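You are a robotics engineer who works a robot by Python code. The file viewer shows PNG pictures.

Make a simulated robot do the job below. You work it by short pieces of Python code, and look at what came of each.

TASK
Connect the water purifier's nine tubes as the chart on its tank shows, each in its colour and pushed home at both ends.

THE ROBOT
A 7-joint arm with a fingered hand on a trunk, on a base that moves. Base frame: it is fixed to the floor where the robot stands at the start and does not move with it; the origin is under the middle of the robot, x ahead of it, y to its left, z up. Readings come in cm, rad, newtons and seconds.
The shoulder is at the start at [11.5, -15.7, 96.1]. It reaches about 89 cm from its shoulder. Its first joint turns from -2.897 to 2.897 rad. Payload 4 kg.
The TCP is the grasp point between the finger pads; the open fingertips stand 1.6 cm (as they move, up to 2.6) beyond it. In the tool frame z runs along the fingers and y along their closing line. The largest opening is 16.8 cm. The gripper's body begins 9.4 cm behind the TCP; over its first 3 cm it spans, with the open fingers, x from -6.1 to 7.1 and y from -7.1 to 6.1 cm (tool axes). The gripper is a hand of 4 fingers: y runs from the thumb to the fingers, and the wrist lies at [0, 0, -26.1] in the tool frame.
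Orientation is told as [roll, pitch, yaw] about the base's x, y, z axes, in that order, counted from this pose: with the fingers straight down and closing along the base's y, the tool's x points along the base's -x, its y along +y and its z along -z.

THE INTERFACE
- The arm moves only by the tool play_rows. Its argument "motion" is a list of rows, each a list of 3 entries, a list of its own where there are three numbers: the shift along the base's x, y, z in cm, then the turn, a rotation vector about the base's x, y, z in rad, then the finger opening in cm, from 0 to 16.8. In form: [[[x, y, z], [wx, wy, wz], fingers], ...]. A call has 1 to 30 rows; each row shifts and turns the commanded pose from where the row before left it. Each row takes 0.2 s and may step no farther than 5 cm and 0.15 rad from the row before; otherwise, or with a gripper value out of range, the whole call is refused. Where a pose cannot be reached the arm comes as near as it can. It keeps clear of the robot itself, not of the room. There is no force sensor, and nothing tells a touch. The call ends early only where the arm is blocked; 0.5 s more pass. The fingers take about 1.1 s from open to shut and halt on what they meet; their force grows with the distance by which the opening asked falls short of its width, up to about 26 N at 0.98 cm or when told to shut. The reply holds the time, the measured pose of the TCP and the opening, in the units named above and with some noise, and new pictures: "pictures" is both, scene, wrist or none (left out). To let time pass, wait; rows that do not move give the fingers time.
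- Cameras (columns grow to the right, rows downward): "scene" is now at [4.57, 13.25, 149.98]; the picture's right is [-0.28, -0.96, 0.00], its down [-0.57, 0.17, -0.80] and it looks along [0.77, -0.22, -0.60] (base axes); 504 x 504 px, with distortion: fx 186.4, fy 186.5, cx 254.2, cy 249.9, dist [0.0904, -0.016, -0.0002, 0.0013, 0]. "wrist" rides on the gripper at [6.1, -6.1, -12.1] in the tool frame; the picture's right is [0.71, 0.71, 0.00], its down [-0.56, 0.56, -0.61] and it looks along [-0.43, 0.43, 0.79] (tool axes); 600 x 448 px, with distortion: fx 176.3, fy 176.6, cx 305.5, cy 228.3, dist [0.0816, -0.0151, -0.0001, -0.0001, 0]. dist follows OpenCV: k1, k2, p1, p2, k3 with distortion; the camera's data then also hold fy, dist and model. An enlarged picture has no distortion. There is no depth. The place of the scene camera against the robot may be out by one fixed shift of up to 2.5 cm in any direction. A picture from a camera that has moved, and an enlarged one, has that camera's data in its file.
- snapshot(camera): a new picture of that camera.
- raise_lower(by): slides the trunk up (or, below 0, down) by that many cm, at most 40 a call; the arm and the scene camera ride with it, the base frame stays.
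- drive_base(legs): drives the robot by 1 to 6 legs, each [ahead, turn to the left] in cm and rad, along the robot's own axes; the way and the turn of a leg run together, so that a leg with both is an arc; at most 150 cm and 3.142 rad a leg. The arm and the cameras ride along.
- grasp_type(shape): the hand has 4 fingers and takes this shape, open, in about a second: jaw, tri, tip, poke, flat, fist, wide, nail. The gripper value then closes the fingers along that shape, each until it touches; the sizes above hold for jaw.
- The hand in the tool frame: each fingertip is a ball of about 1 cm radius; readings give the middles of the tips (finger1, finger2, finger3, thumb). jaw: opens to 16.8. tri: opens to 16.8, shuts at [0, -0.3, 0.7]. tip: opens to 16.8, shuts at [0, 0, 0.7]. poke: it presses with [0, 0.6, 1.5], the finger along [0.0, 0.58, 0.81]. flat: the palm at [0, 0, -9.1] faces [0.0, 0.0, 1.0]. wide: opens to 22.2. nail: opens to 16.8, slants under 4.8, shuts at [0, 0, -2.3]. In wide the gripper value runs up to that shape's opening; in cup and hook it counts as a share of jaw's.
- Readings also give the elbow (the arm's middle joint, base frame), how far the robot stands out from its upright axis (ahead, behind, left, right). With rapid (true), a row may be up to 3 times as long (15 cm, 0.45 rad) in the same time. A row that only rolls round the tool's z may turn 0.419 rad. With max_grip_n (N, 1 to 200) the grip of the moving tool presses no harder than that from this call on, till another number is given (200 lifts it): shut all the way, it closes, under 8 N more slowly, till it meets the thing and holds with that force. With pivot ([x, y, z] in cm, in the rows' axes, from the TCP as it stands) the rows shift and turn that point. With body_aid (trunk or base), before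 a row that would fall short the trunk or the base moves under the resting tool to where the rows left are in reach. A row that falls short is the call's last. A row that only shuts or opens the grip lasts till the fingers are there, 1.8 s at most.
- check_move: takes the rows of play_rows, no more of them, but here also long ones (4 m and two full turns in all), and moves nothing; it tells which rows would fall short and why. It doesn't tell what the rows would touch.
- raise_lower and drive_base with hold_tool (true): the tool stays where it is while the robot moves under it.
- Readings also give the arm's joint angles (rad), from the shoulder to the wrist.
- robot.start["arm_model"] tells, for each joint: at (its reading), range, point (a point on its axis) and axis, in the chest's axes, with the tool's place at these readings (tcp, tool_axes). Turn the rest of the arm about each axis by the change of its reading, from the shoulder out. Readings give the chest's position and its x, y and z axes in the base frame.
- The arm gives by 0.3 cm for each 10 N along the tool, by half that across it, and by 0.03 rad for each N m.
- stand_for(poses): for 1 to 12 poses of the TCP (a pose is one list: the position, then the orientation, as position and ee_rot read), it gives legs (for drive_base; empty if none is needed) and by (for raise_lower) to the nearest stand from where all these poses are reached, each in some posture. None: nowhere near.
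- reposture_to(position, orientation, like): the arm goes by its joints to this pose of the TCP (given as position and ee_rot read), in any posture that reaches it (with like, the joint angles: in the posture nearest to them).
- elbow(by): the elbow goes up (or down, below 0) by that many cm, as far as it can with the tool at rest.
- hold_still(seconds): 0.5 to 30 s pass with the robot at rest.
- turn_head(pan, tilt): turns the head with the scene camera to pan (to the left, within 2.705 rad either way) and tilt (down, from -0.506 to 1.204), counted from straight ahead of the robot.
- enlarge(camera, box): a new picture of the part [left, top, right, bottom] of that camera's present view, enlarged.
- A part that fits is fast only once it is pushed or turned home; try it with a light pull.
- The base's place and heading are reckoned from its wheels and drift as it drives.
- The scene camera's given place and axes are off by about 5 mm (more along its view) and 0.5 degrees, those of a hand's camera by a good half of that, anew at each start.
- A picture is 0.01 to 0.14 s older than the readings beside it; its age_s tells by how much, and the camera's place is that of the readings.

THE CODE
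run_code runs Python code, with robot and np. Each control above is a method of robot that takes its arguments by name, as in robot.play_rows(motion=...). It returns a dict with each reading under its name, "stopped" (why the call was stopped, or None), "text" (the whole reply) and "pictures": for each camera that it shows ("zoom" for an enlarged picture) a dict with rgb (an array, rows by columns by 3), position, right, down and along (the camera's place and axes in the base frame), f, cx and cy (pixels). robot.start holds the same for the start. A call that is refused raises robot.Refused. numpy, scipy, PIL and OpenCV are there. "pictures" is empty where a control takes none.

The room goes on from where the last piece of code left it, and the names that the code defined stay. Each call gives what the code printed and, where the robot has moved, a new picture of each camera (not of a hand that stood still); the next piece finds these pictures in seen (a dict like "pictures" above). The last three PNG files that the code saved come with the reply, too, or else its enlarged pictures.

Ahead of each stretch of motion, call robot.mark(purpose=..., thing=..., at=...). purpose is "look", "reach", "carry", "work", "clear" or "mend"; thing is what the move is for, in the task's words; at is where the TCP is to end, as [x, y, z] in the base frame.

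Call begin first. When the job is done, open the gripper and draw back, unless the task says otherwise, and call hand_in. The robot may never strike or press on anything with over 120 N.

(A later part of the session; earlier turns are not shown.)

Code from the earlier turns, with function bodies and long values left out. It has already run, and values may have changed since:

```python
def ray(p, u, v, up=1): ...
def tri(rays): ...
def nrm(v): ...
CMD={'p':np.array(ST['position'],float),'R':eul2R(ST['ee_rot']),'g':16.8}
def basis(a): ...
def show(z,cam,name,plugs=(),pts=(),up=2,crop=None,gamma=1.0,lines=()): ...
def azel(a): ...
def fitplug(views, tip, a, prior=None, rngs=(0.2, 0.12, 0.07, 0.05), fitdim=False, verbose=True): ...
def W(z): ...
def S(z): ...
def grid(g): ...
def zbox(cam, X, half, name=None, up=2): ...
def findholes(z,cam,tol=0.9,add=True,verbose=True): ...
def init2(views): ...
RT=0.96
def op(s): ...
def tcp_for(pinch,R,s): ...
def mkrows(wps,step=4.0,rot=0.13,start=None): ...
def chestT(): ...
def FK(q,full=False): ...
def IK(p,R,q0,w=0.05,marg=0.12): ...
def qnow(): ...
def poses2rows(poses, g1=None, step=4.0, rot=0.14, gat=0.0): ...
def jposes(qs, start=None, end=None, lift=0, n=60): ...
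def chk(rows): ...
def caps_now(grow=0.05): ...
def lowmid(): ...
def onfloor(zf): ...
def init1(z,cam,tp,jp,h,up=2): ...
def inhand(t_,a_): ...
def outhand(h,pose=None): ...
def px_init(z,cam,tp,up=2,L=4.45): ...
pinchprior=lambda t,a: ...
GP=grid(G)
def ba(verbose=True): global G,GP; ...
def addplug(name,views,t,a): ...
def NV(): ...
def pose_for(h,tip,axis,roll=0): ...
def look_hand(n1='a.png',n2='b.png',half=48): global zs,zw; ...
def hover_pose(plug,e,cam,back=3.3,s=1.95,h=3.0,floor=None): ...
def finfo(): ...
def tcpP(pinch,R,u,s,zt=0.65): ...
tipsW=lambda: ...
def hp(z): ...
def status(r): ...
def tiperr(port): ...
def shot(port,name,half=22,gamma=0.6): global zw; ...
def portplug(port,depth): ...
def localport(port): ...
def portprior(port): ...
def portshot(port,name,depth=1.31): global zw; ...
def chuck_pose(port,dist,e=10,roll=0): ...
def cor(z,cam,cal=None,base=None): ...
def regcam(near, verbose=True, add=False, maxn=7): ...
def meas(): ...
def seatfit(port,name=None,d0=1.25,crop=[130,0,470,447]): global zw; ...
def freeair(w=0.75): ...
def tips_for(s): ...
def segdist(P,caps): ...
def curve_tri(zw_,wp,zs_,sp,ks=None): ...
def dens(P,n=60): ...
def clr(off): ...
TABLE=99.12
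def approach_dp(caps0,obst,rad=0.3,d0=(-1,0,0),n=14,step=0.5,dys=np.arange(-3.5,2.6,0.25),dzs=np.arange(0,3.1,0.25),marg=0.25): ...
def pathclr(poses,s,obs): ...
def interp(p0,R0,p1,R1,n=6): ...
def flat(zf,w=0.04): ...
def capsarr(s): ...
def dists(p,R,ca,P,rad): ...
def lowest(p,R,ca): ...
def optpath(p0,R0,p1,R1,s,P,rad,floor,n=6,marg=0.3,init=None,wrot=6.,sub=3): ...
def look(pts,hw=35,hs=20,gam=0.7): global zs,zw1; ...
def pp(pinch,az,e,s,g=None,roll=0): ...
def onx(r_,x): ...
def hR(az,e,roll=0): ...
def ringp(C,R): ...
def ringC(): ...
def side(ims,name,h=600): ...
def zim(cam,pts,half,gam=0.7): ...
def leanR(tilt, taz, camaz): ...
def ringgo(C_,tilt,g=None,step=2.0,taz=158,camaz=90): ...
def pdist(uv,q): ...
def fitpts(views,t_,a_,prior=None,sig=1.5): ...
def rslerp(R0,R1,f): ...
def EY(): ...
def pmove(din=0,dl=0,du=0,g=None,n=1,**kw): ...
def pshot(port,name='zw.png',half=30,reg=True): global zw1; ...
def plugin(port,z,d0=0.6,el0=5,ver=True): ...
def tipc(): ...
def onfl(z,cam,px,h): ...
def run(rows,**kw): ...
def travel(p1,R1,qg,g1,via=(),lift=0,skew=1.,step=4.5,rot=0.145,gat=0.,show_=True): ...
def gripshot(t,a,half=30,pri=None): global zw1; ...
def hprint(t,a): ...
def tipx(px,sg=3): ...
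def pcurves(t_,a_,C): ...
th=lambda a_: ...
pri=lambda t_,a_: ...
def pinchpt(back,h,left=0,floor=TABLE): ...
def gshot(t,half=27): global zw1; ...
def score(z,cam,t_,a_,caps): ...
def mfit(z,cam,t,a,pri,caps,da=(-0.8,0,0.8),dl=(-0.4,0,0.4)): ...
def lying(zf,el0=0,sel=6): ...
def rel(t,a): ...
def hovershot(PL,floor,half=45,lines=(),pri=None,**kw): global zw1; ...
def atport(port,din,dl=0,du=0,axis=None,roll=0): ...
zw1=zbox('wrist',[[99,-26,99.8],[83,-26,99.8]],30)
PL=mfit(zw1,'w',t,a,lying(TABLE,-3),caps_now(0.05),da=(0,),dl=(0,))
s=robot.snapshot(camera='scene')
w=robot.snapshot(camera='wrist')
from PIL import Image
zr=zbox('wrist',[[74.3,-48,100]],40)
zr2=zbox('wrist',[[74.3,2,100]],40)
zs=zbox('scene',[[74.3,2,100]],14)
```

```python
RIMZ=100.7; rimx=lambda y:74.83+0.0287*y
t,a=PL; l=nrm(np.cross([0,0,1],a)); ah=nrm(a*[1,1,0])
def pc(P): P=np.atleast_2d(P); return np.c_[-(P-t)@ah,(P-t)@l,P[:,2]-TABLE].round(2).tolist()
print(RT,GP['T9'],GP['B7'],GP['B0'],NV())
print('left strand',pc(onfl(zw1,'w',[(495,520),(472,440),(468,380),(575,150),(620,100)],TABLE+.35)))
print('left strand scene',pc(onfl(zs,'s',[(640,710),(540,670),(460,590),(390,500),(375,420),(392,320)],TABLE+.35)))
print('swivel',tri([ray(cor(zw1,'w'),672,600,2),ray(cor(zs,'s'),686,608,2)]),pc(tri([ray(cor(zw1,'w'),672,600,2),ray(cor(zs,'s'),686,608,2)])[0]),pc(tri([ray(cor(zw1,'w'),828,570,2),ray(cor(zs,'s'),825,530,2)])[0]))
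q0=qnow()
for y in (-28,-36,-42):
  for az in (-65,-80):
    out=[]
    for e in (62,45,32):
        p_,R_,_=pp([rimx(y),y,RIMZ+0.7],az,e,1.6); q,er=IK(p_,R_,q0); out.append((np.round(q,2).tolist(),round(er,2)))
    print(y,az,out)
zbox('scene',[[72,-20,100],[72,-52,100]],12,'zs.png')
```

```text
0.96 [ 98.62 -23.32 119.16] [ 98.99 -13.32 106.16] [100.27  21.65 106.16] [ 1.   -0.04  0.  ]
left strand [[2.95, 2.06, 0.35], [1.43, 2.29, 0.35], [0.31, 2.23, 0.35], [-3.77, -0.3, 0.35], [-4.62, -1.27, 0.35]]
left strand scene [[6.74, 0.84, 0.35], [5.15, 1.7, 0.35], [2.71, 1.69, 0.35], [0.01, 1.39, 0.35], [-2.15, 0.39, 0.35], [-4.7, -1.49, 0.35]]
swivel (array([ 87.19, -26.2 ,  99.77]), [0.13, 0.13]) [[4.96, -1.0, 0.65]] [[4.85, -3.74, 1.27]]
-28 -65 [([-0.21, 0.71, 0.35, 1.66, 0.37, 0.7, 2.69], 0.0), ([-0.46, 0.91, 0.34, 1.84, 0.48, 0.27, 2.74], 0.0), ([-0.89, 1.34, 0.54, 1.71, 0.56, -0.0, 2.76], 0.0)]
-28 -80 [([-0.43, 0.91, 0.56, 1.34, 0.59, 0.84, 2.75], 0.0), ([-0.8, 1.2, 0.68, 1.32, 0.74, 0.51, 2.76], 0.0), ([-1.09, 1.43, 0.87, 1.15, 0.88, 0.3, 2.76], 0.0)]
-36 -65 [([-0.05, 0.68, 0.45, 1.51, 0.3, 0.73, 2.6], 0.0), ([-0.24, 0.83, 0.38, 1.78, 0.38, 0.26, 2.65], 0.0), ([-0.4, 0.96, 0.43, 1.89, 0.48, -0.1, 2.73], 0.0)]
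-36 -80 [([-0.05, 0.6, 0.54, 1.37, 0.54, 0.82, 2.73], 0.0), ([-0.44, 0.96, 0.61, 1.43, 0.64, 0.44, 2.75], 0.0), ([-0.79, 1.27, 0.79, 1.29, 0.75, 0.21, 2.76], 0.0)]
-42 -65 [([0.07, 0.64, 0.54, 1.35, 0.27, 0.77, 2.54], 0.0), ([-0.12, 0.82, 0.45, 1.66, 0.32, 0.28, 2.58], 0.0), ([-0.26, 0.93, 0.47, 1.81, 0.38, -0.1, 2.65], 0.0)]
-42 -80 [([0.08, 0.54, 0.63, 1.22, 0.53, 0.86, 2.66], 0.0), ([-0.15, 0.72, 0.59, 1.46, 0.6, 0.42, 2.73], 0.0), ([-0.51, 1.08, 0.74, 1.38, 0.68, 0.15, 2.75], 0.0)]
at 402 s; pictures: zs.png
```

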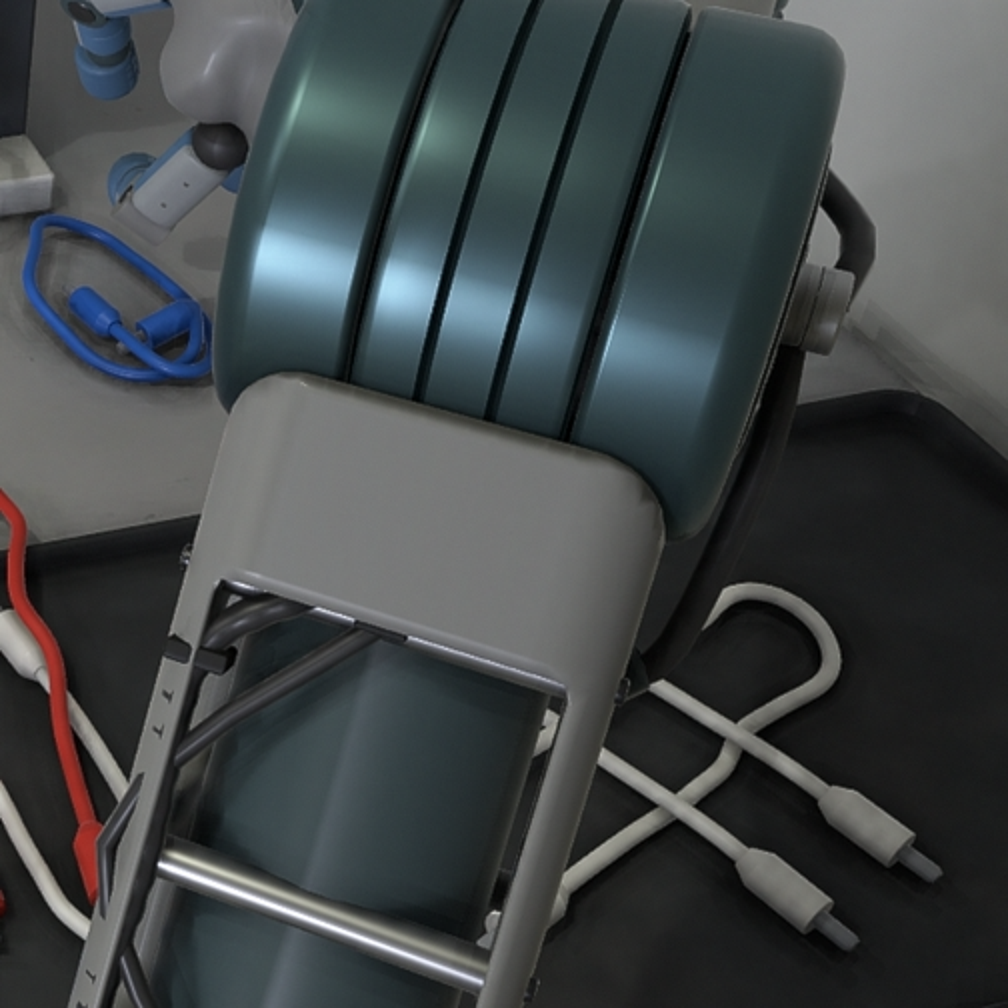

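```python
def PP(back,left,h): return (t-ah*back+l*left)*[1,1,0]+[0,0,h]
zt=TABLE+RT+0.06
print(op(1.0),op(3.0),pc(onfl(zw1,'w',[(825,330),(838,480)],TABLE+.5)))
azp=8.5;e=59
w=[pp(PP(-1.0,-1.6,zt+3.0),azp,e,1.0),pp(PP(-1.0,-1.6,zt+0.1),azp,e,1.0)+(1.5,)]
for s_,b_ in ((1.5,-0.7),(2.0,-0.2),(2.5,0.4),(3.0,1.0)): w.append(pp(PP(b_,-1.5,zt+0.1),azp,e,s_))
print([ (x[0].round(2).tolist(),round(x[2],2)) for x in w])
rows=mkrows(w[:2],step=3,rot=0.1); rr=chk(mkrows(w,step=3,rot=0.1))
robot.mark(purpose='reach',thing='blue tube',at=w[1][0].tolist())
run(rows,max_grip_n=10); finfo(); print(pc(lowmid()))
look([t,t-a*2],hw=60,hs=14)
```

```text
0.9084271247461904 6.565281374238571 [[0.36, -4.38, 0.5], [3.15, -4.18, 0.5]]
[([93.69, -25.98, 103.91], np.float64(0.91)), ([93.69, -25.98, 101.01], np.float64(0.91)), ([93.8, -25.86, 101.27], np.float64(2.32)), ([93.73, -25.88, 101.53], np.float64(3.74)), ([93.56, -25.9, 101.78], np.float64(5.15)), ([93.39, -25.93, 102.04], np.float64(6.57))]
9 rows: every row is in reach
t 403.9 stop None cmd [ 93.69 -25.98 101.01] read-cmd [-0.09  0.06  0.48] g 1.44 q [ 0.32  0.23  0.88  0.85 -0.58  0.91  2.2 ]
   err [-0.02  0.03  0.38] [0.   0.01 0.01]
g 1.44 tips(u,w,z): cam side [ 0.82 -0.83  0.39] [0.91 0.92 0.51] far side [-0.81 -0.84  0.4 ] [-0.83  0.83  0.37] z world [101.47 100.63 100.65 101.42]
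[[-0.97, -1.74, 1.52]]
at 404 s; pictures: scene, wrist, zw.png, zs.png
```

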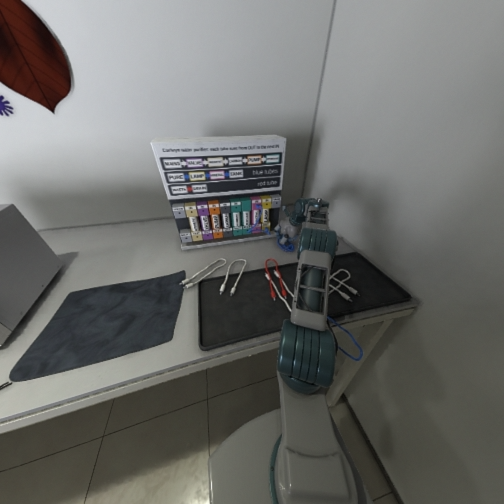

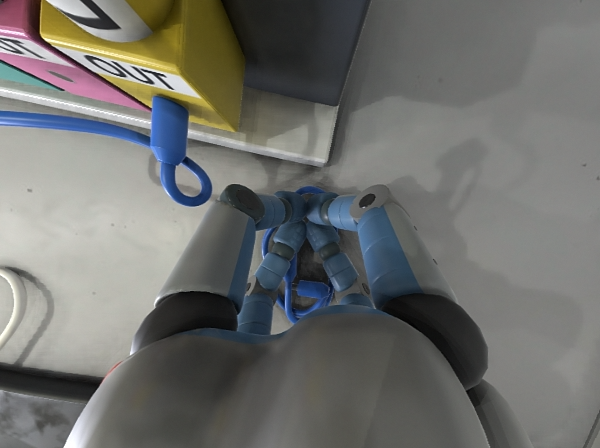

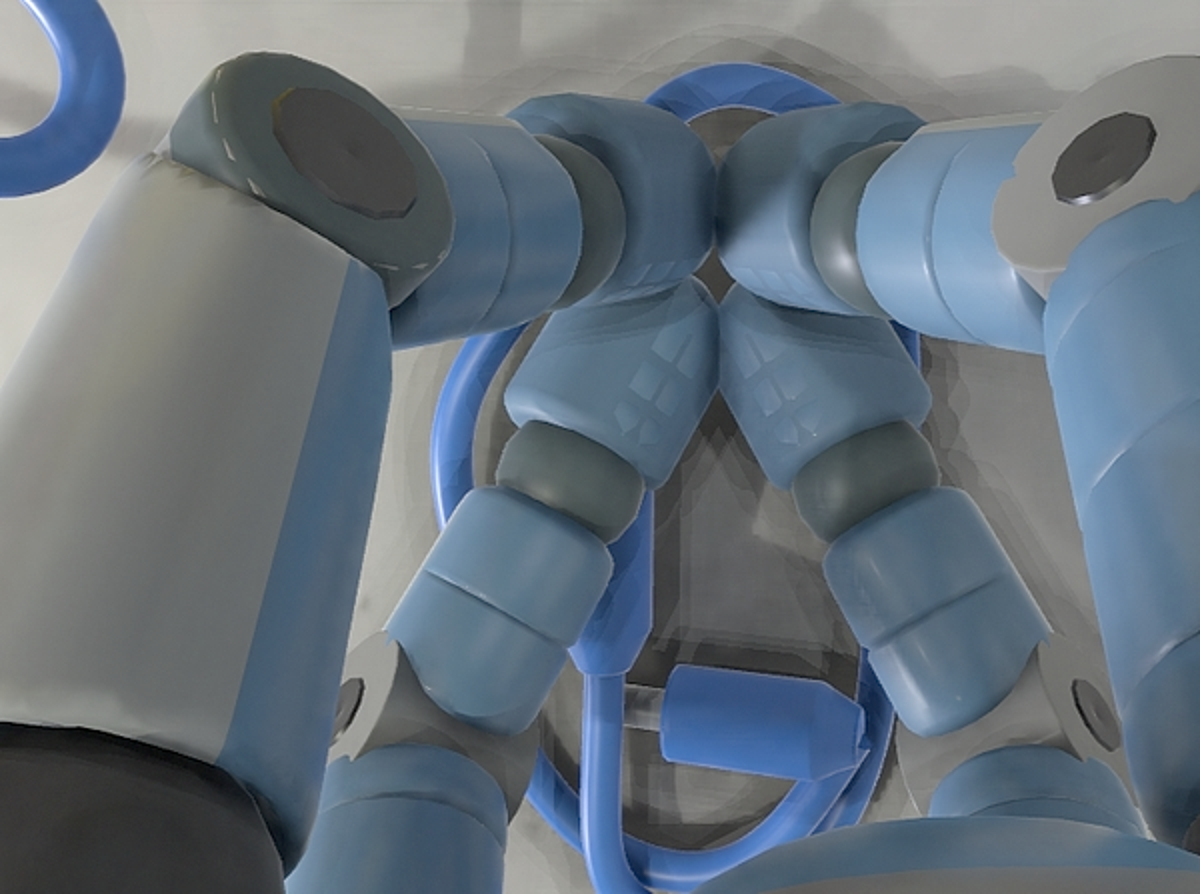

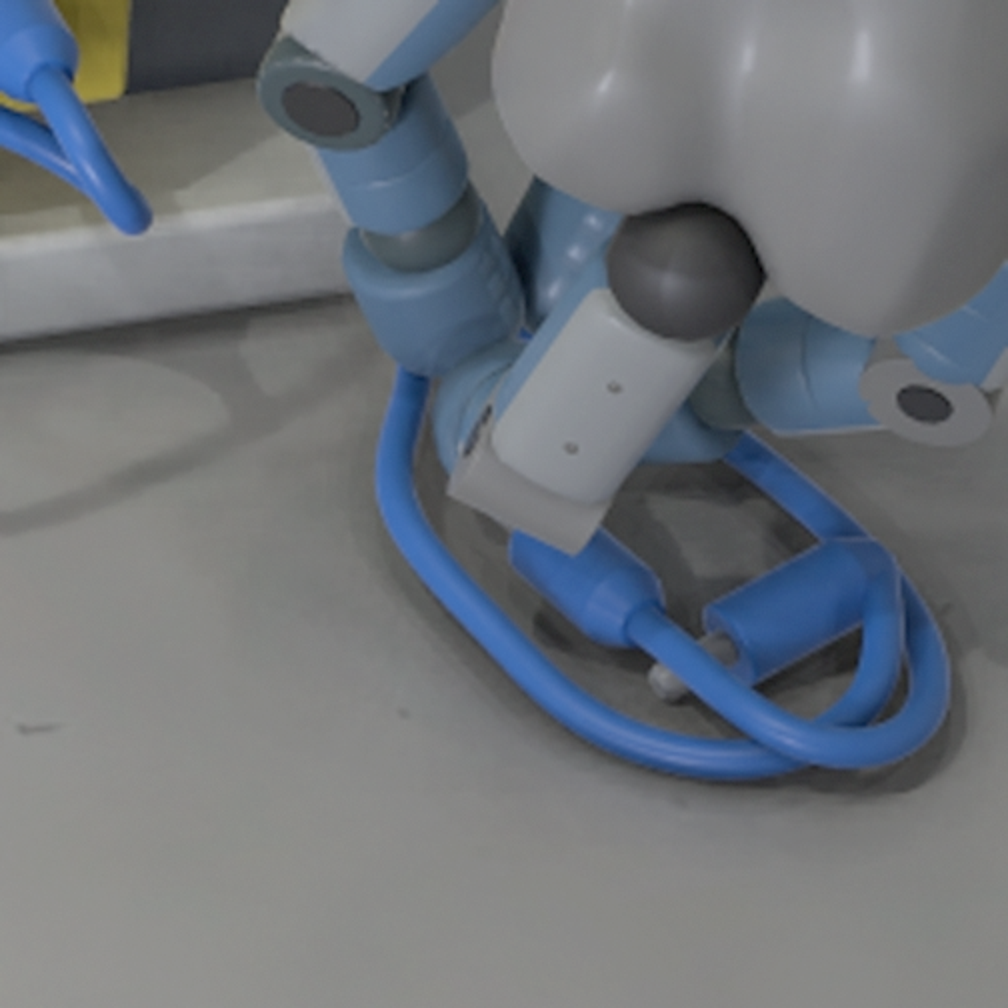

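```python
OFFS=np.array([0,0.05,0.38])
w=[]
for s_,b_ in ((1.4,-0.8),(1.9,-0.4),(2.45,0.2),(3.0,0.8)): w.append(pp(PP(b_,-1.5,zt+0.05),azp,e,s_))
robot.mark(purpose='work',thing='blue tube',at=w[-1][0].tolist())
run(mkrows(w,step=3)); finfo(); print(pc(lowmid()))
look([t,t-a*2],hw=70,hs=14)
```

```text
t 405.2 stop None cmd [ 93.59 -25.78 101.91] read-cmd [-0.02  0.11  0.51] g 6.66 q [ 0.32  0.22  0.86  0.85 -0.59  0.92  2.22]
   err [0.1  0.15 0.52] [0.   0.   0.01]
g 6.66 tips(u,w,z): cam side [ 2.96 -2.99  0.77] [2.99 2.99 0.72] far side [-2.86 -2.93  0.64] [-3.17  3.2   0.59] z world [103.29 100.41 100.31 103.36]
[[0.72, -1.28, 1.24]]
at 405 s; pictures: scene, wrist, zw.png, zs.png
```

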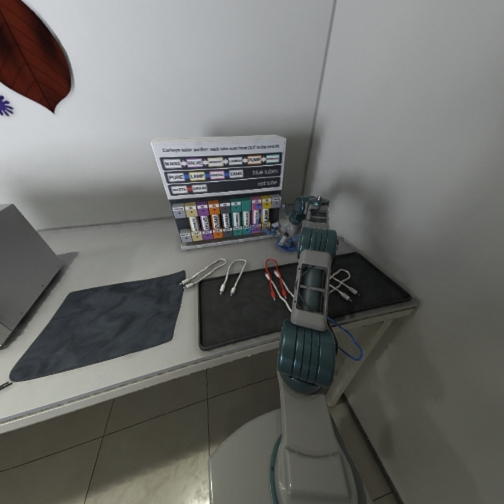

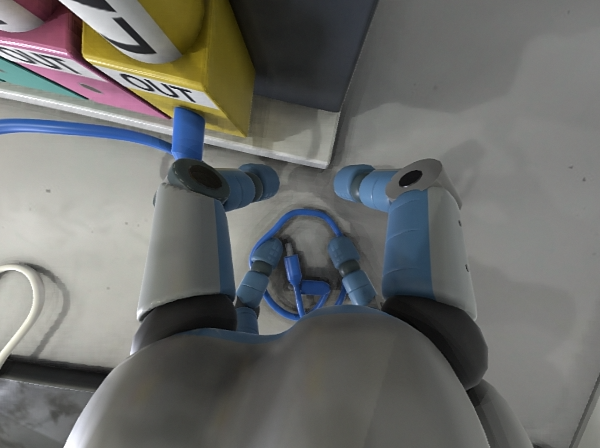

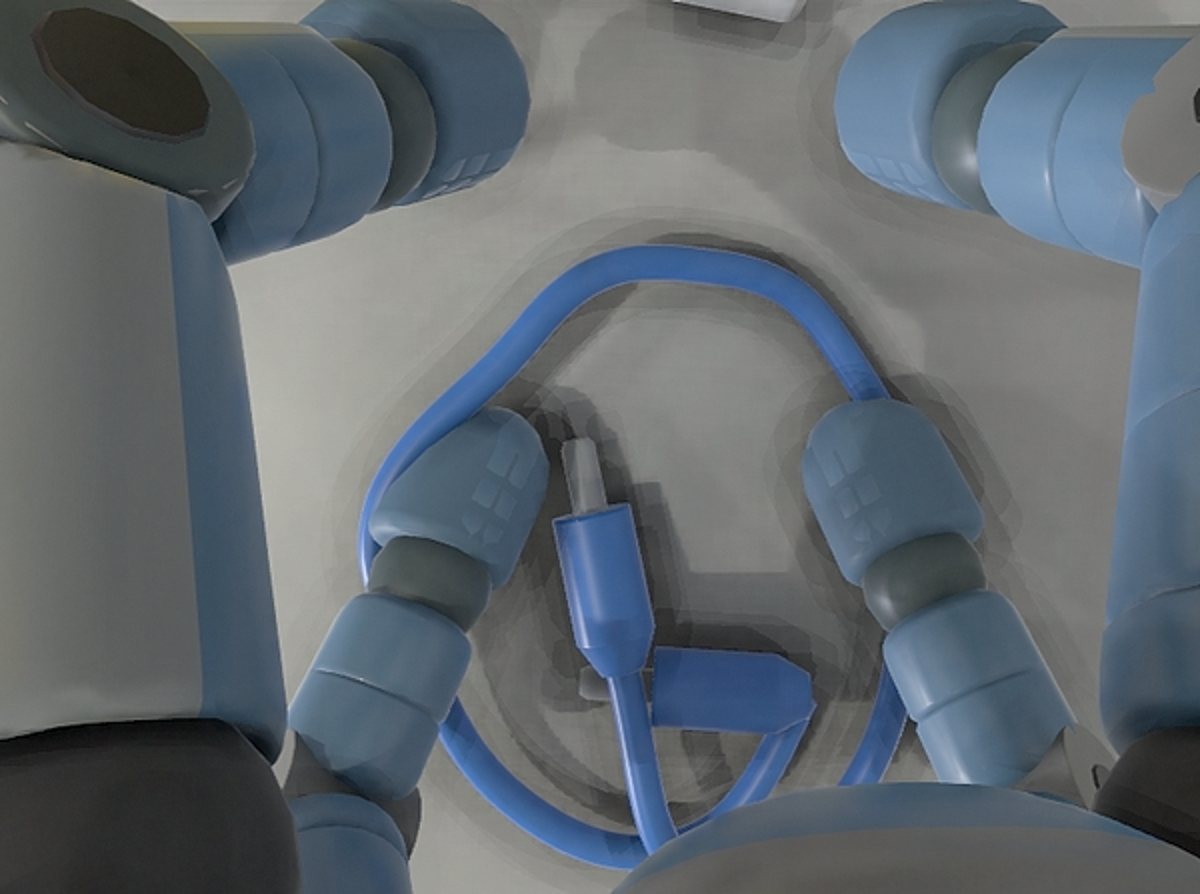

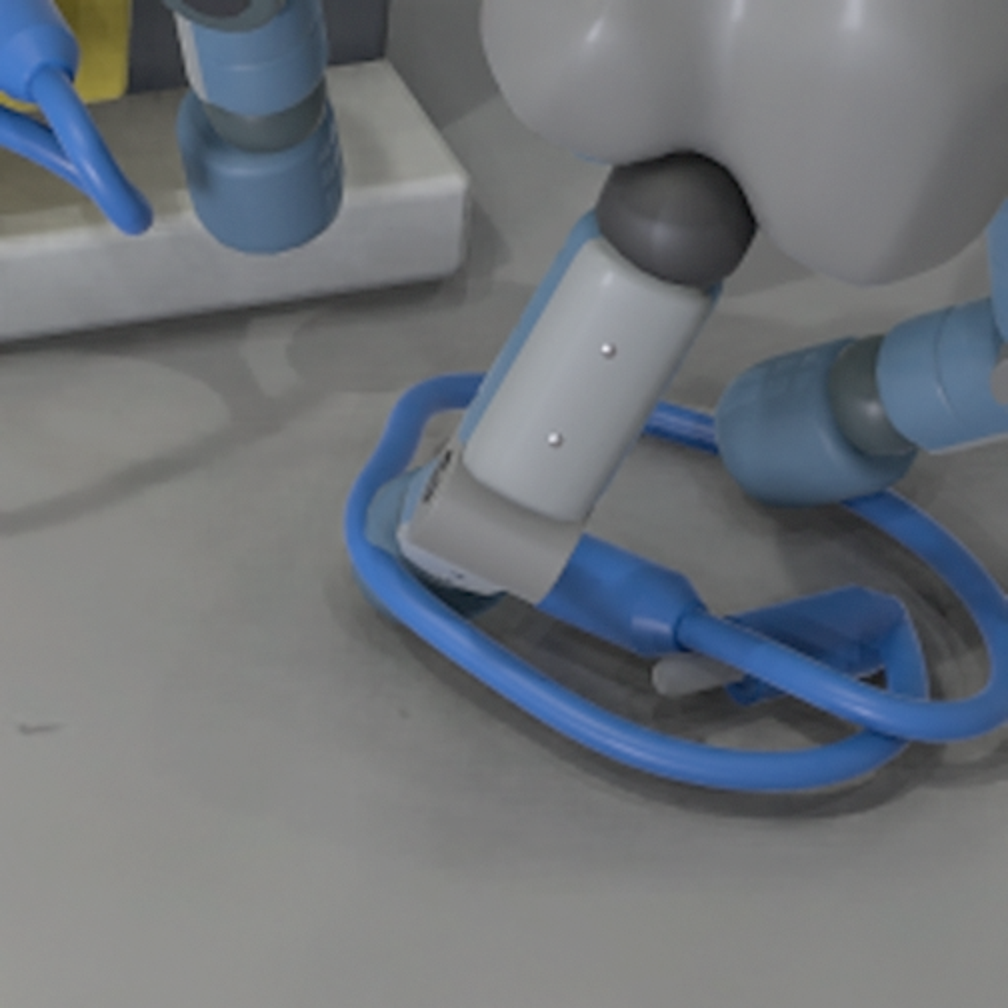

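```python
rear=tri([ray(cor(zw1,'w'),626,672,2),ray(cor(zs,'s'),686,628,2)]); print(rear)
t0=onfl(zw1,'w',[(580,440)],TABLE+0.45)[0]; a0=nrm(t0-rear[0]); print(t0,np.linalg.norm(t0-rear[0]),np.degrees(azel(a0)))
t1,a1=fitplug([(zw1,'w',caps_now(0.05)),(zs,'s',caps_now(0.2))],t0,a0,verbose=True)
print(t1,np.degrees(azel(a1)),'back,left,up',rel(t1,a1), (t1-a1*2.85)[2]-TABLE)
side([show(zw1,'w','zw.png',[(t1,a1)],gamma=0.6,crop=[200,150,420,400]),show(zs,'s','zs.png',[(t1,a1)],gamma=0.6,crop=[230,200,480,400])],'a.png')
import os; os.remove('zw.png'); os.remove('zs.png')
print('swivel',tri([ray(cor(zw1,'w'),655,688,2),ray(cor(zs,'s'),740,670,2)]),tri([ray(cor(zw1,'w'),812,705,2),ray(cor(zs,'s'),895,615,2)]))
```

```text
(array([ 87.26, -25.65, 100.19]), [0.03, 0.03])
[ 91.11 -24.23  99.57] 4.152982351911206 [20.26 -8.65]
fit tip [ 91.12 -24.14  99.54] az,el [21.1 -9.6] n [93, 37] med 0.66 sd [0.01 0.01 0.02] [0.3  0.51] {}
[ 91.12 -24.14  99.54] [21.09 -9.64] back,left,up [ 0.46 -1.68  0.76] 0.893042619170572
swivel (array([ 86.75, -26.29,  99.62]), [0.04, 0.04]) (array([ 87.04, -29.06,  99.9 ]), [0.04, 0.04])
at 405 s; pictures: a.png
```

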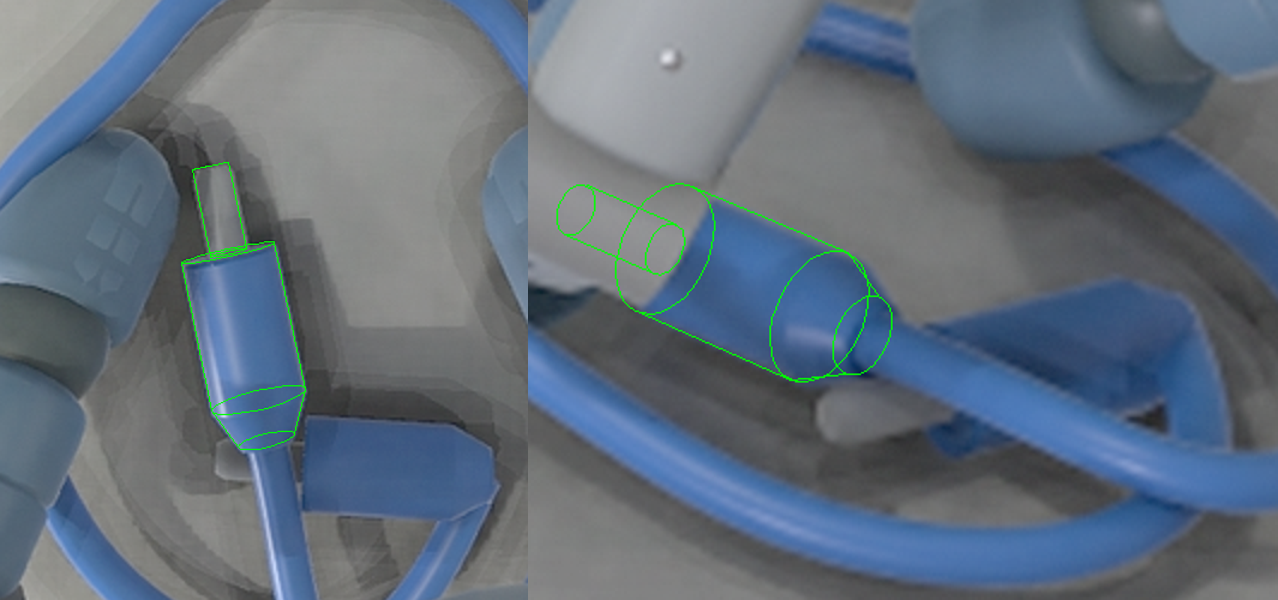

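```python
OFFS=np.array([0.05,0.12,0.5])
w=[pp(PP(1.5,-1.5,zt),azp,e,3.7),pp(PP(2.2,-1.4,zt),azp+2,e,3.35),pp(PP(3.1,-1.2,zt),azp+5,e,2.9)]
robot.mark(purpose='reach',thing='blue tube',at=w[-1][0].tolist())
run(mkrows(w,step=0.6)); finfo(); print(pc(lowmid()))
look([t1,t1-a1*3],hw=62,hs=14)
```

```text
t 407.1 stop None cmd [ 91.1  -25.73 101.69] read-cmd [-0.14  0.03  0.58] g 6.01 q [ 0.31  0.29  0.77  1.02 -0.64  0.87  2.11]
   err [-0.07  0.08  0.5 ] [ 0.   -0.    0.01]
g 6.01 tips(u,w,z): cam side [ 2.85 -2.81  0.48] [2.88 2.83 0.67] far side [-2.6 -2.6  0.6] [-2.7   2.72  0.66] z world [103.26 100.34 100.23 103.11]
[[3.02, -1.15, 1.17]]
at 407 s; pictures: scene, wrist, zw.png, zs.png
```

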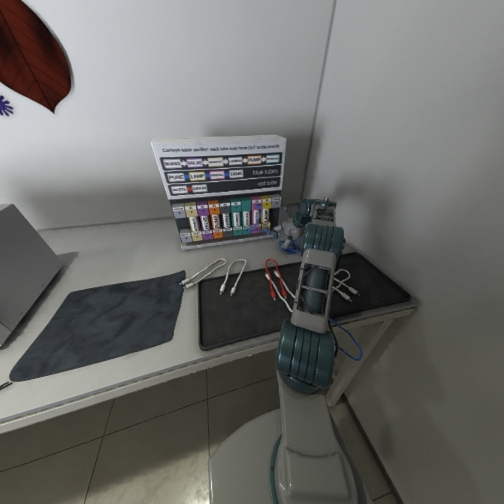

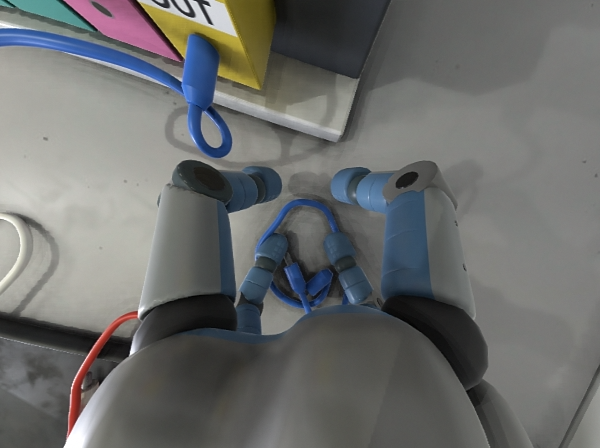

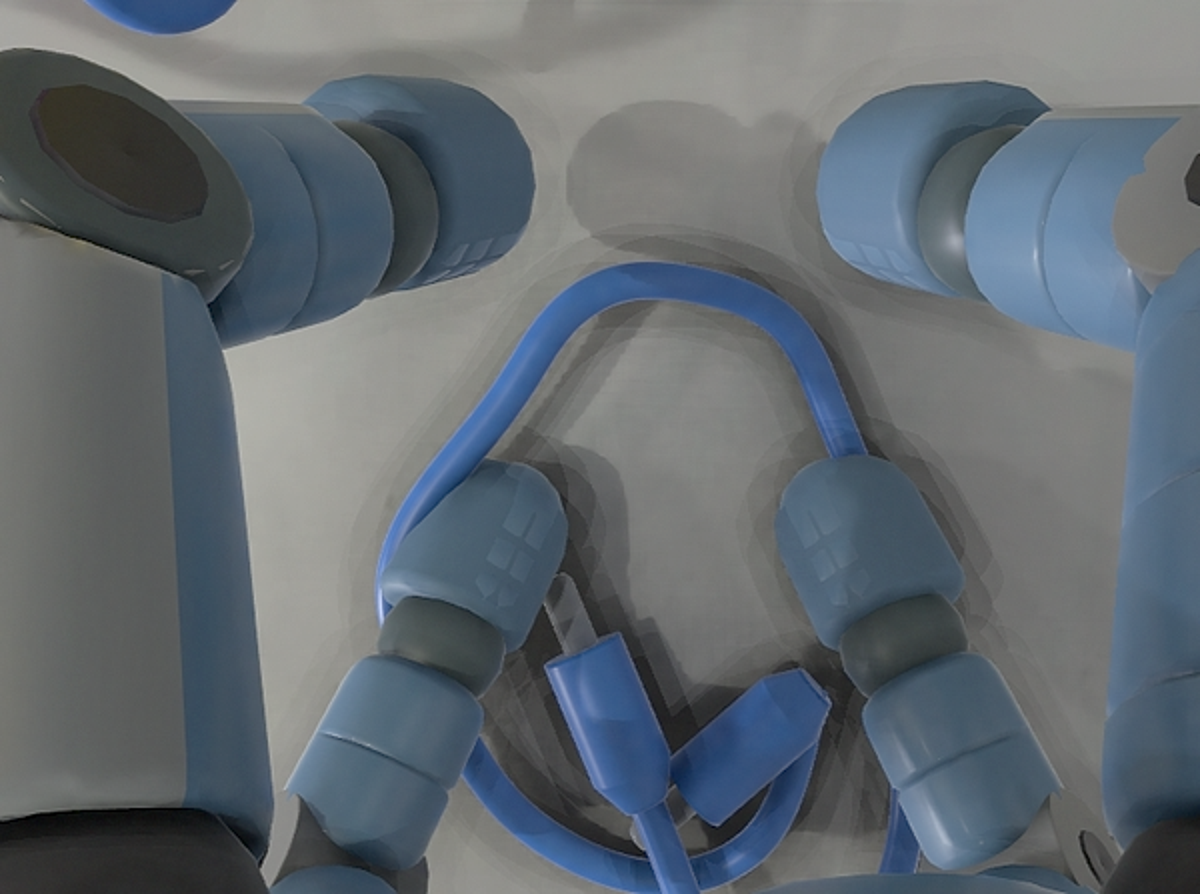

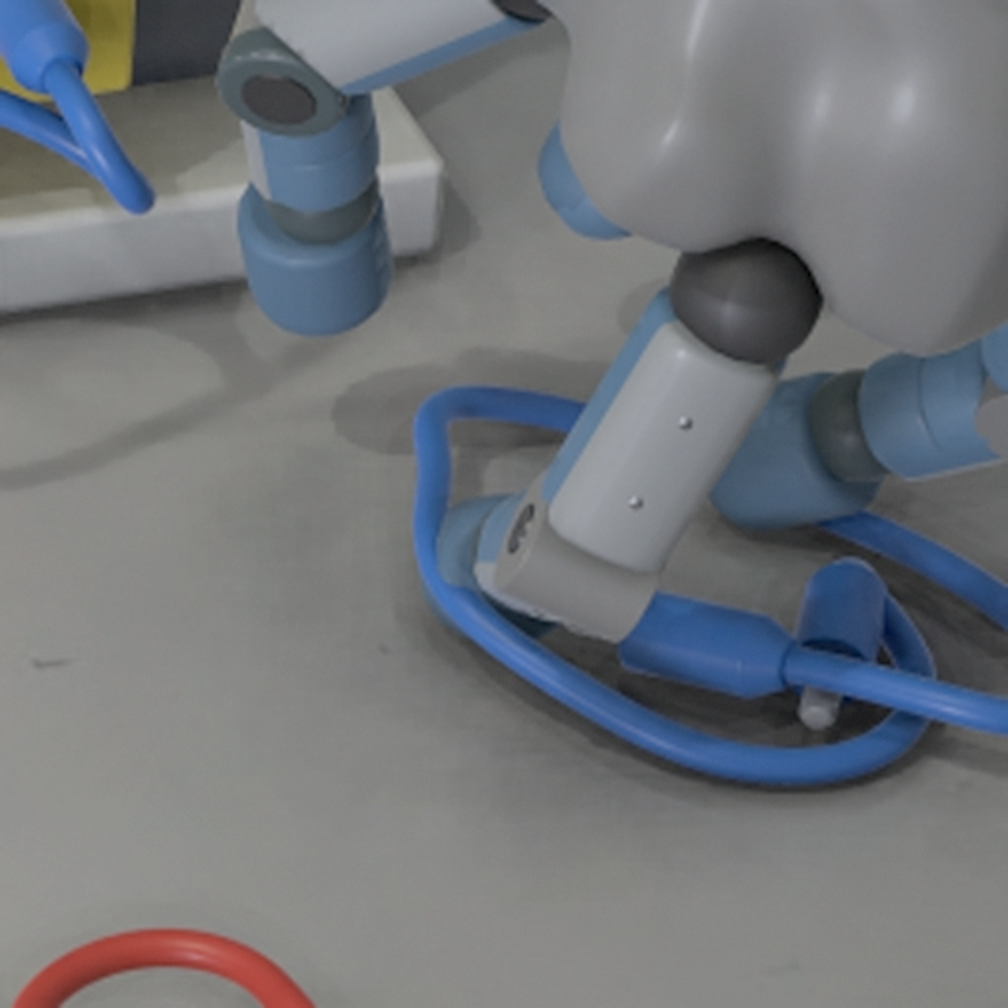

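```python
rear=tri([ray(cor(zw1,'w'),648,808,2),ray(cor(zs,'s'),792,662,2)]); print(rear)
t0=onfl(zw1,'w',[(558,578)],TABLE+0.45)[0]; a0=nrm(t0-rear[0]); print(t0,np.linalg.norm(t0-rear[0]),np.degrees(azel(a0)))
t1,a1=fitplug([(zw1,'w',caps_now(0.05)),(zs,'s',caps_now(0.2))],t0,a0,verbose=True)
print(t1,np.degrees(azel(a1)),'back,left,up',rel(t1,a1), (t1-a1*2.85)[2]-TABLE)
print('swivel tip',tri([ray(cor(zw1,'w'),640,838,2),ray(cor(zs,'s'),818,715,2)]),'tail',tri([ray(cor(zw1,'w'),815,690,2),ray(cor(zs,'s'),855,572,2)]))
print(tipsW())
zs=zbox('scene',[[92,-22,100],[74,-27,100]],12,'zs.png')
```

```text
(array([ 84.1 , -26.88, 100.31]), [0.04, 0.04])
[ 87.37 -24.5   99.57] 4.112072300735026 [ 35.9  -10.43]
fit tip [ 87.37 -24.4   99.51] az,el [ 37.1 -10.2] n [79, 50] med 0.55 sd [0.01 0.01 0.01] [0.24 0.3 ] {}
[ 87.37 -24.4   99.51] [ 37.12 -10.25] back,left,up [-0.26 -2.37  0.84] 0.8940422074523724
swivel tip (array([ 83.27, -26.96,  99.81]), [0.0, 0.0]) tail (array([ 86.61, -29.23,  99.89]), [0.0, 0.0])
[[ 94.31 -27.73 103.26]
 [ 89.79 -28.62 100.34]
 [ 88.47 -23.48 100.23]
 [ 93.09 -22.23 103.11]]
at 407 s; pictures: zs.png
```

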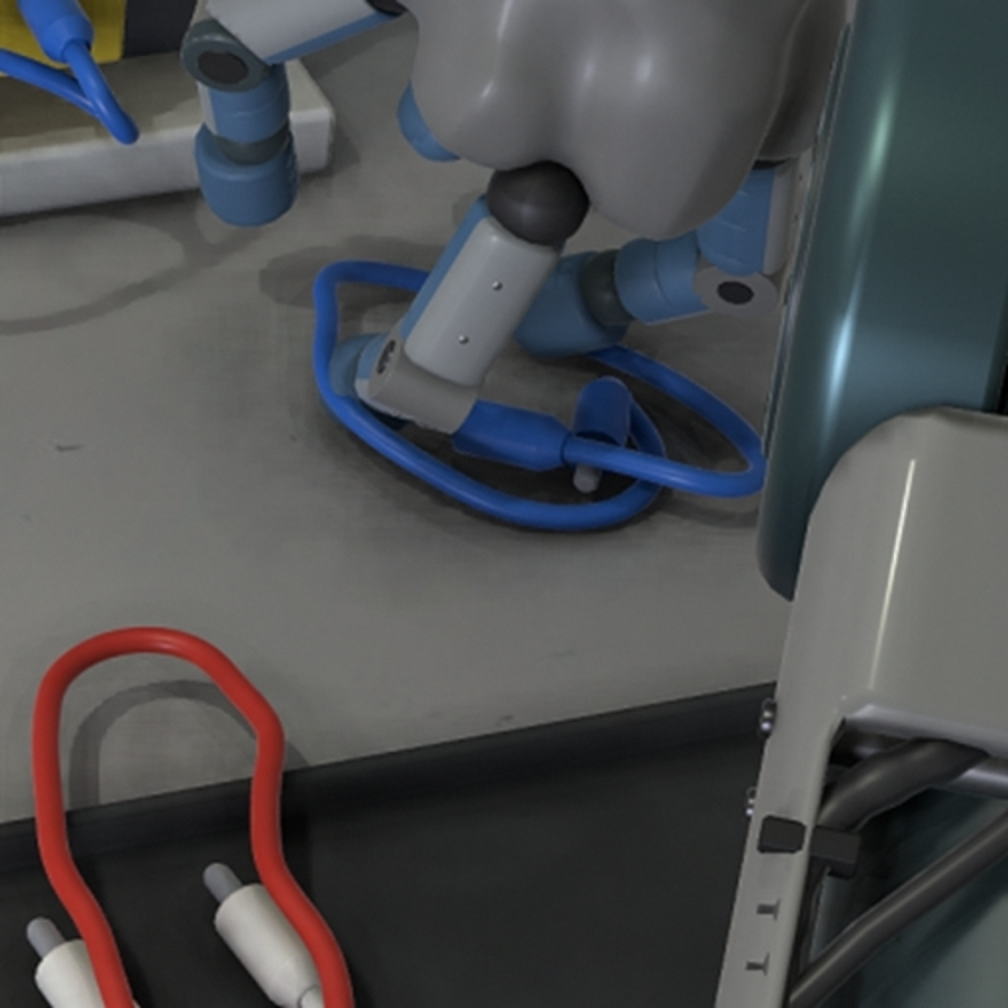

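```python
m0=lowmid(); m1=np.array([85.0,-29.0,0]); w=[]
for f in (0.25,0.5,0.75,1.0):
    m=m0*(1-f)+m1*f; m[2]=zt-0.08; w.append(pp(m,13.5,e,2.9+(5.2-2.9)*f))
robot.mark(purpose='work',thing='blue tube',at=w[-1][0].tolist())
run(mkrows(w,step=0.8)); finfo(); print(lowmid())
look([lowmid()+[3,0,0],lowmid()-[4,0,0]],hw=70,hs=18)
```

```text
t 409.0 stop None cmd [ 88.96 -28.16 102.8 ] read-cmd [0.09 0.49 0.86] g 13.29 q [ 0.35  0.3   0.73  1.03 -0.69  0.9   2.1 ]
   err [0.01 0.49 0.81] [-0.01 -0.    0.01]
g 13.29 tips(u,w,z): cam side [ 5.18 -5.19  0.75] [5.11 5.17 0.71] far side [-6.24 -6.25  0.36] [-6.07  6.04  0.45] z world [105.75 100.26 100.12 105.62]
[ 84.04 -29.28 100.14]
at 410 s; pictures: scene, wrist, zw.png, zs.png
```

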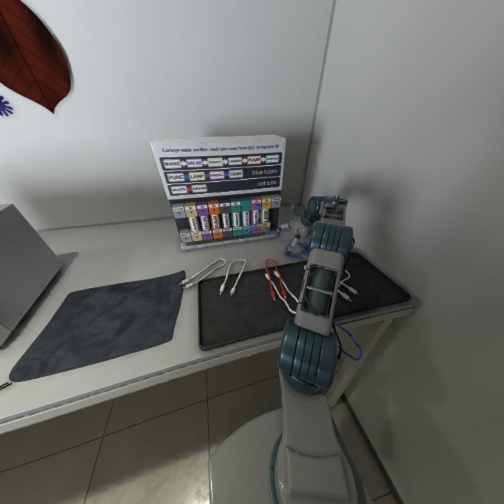

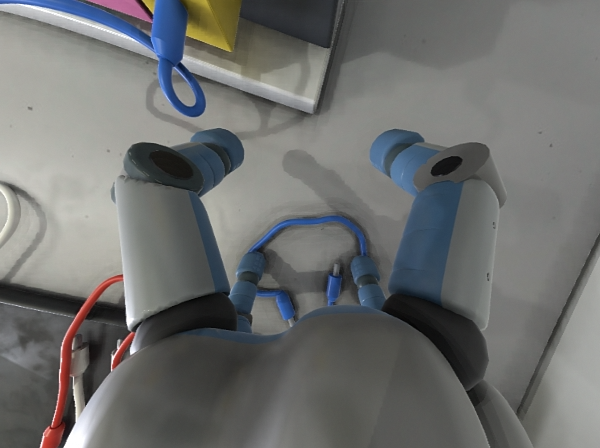

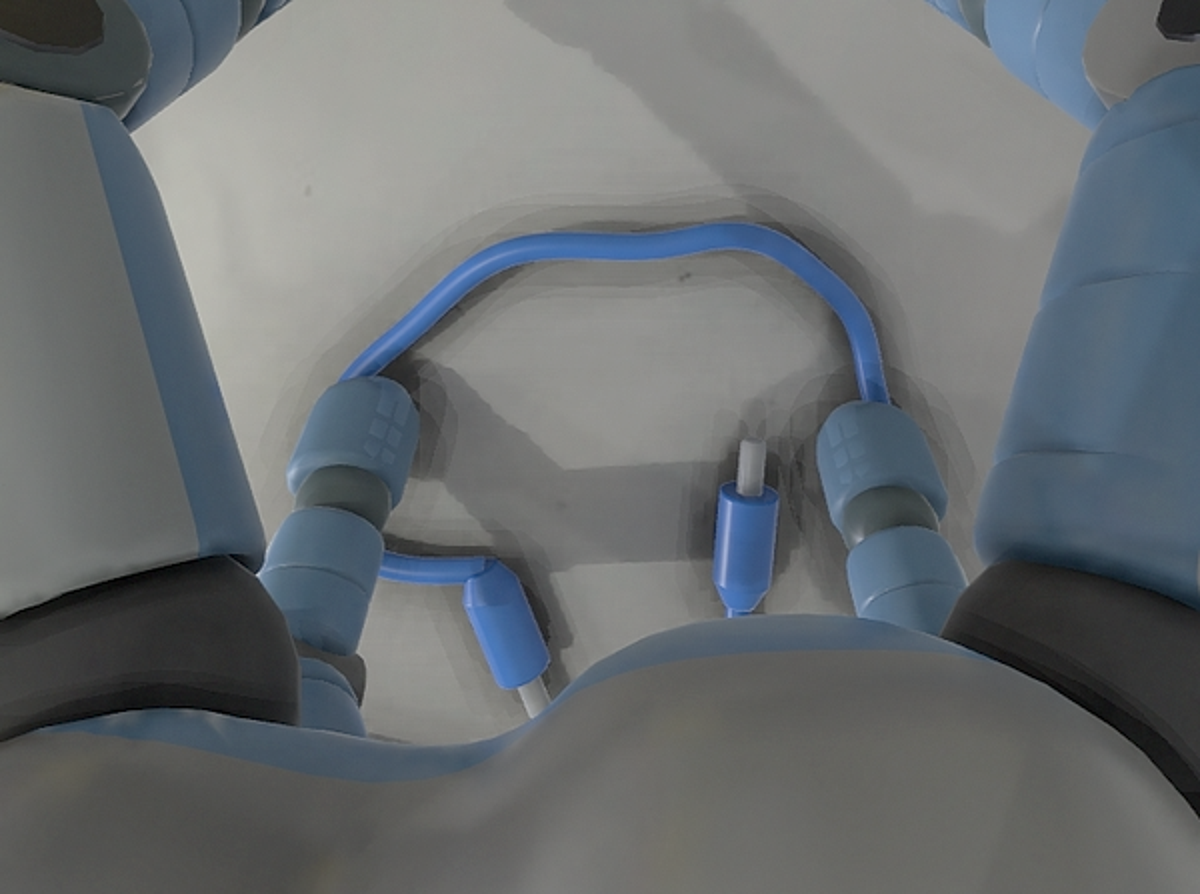

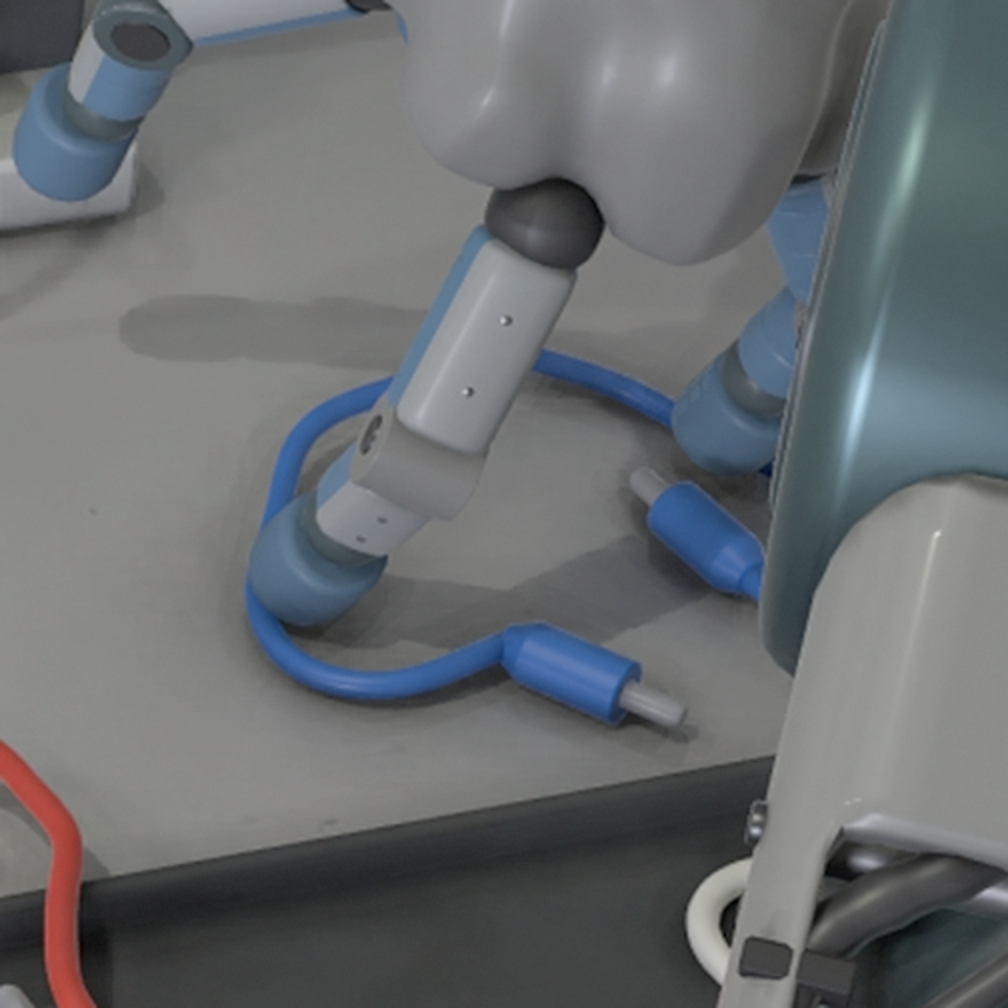

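```python
OFFS=np.array([0.0,0.12,0.5])
w=[(CMD['p']+[0,0.3,0.6],None,None)]
for s_,dz,m in ((4.6,0.35,(84.6,-29.5)),(3.8,0.35,(84.8,-30.0)),(3.0,0.8,(84.6,-30.5)),(2.4,3.2,(83.6,-31))): w.append(pp([m[0],m[1],zt+dz],13.5,e-(0 if dz<1 else 6),s_))
robot.mark(purpose='clear',thing='blue tube',at=w[-1][0].tolist())
run(mkrows(w,step=0.9)); finfo(); print(lowmid())
look([[86,-30,99.5],[79,-30,99.5]],hw=70,hs=18)
```

```text
t 412.7 stop None cmd [ 85.08 -30.76 104.8 ] read-cmd [-0.04  0.14  0.49] g 5.03 q [ 0.38  0.42  0.6   1.25 -0.79  0.75  2.02]
   err [-0.    0.13  0.44] [0.   0.   0.01]
g 5.03 tips(u,w,z): cam side [ 2.26 -2.26  0.6 ] [2.4  2.34 0.6 ] far side [-2.19 -2.29  0.62] [-2.38  2.35  0.62] z world [106.12 103.43 103.33 106.21]
[ 83.66 -30.95 103.38]
at 413 s; pictures: scene, wrist, zw.png, zs.png
```

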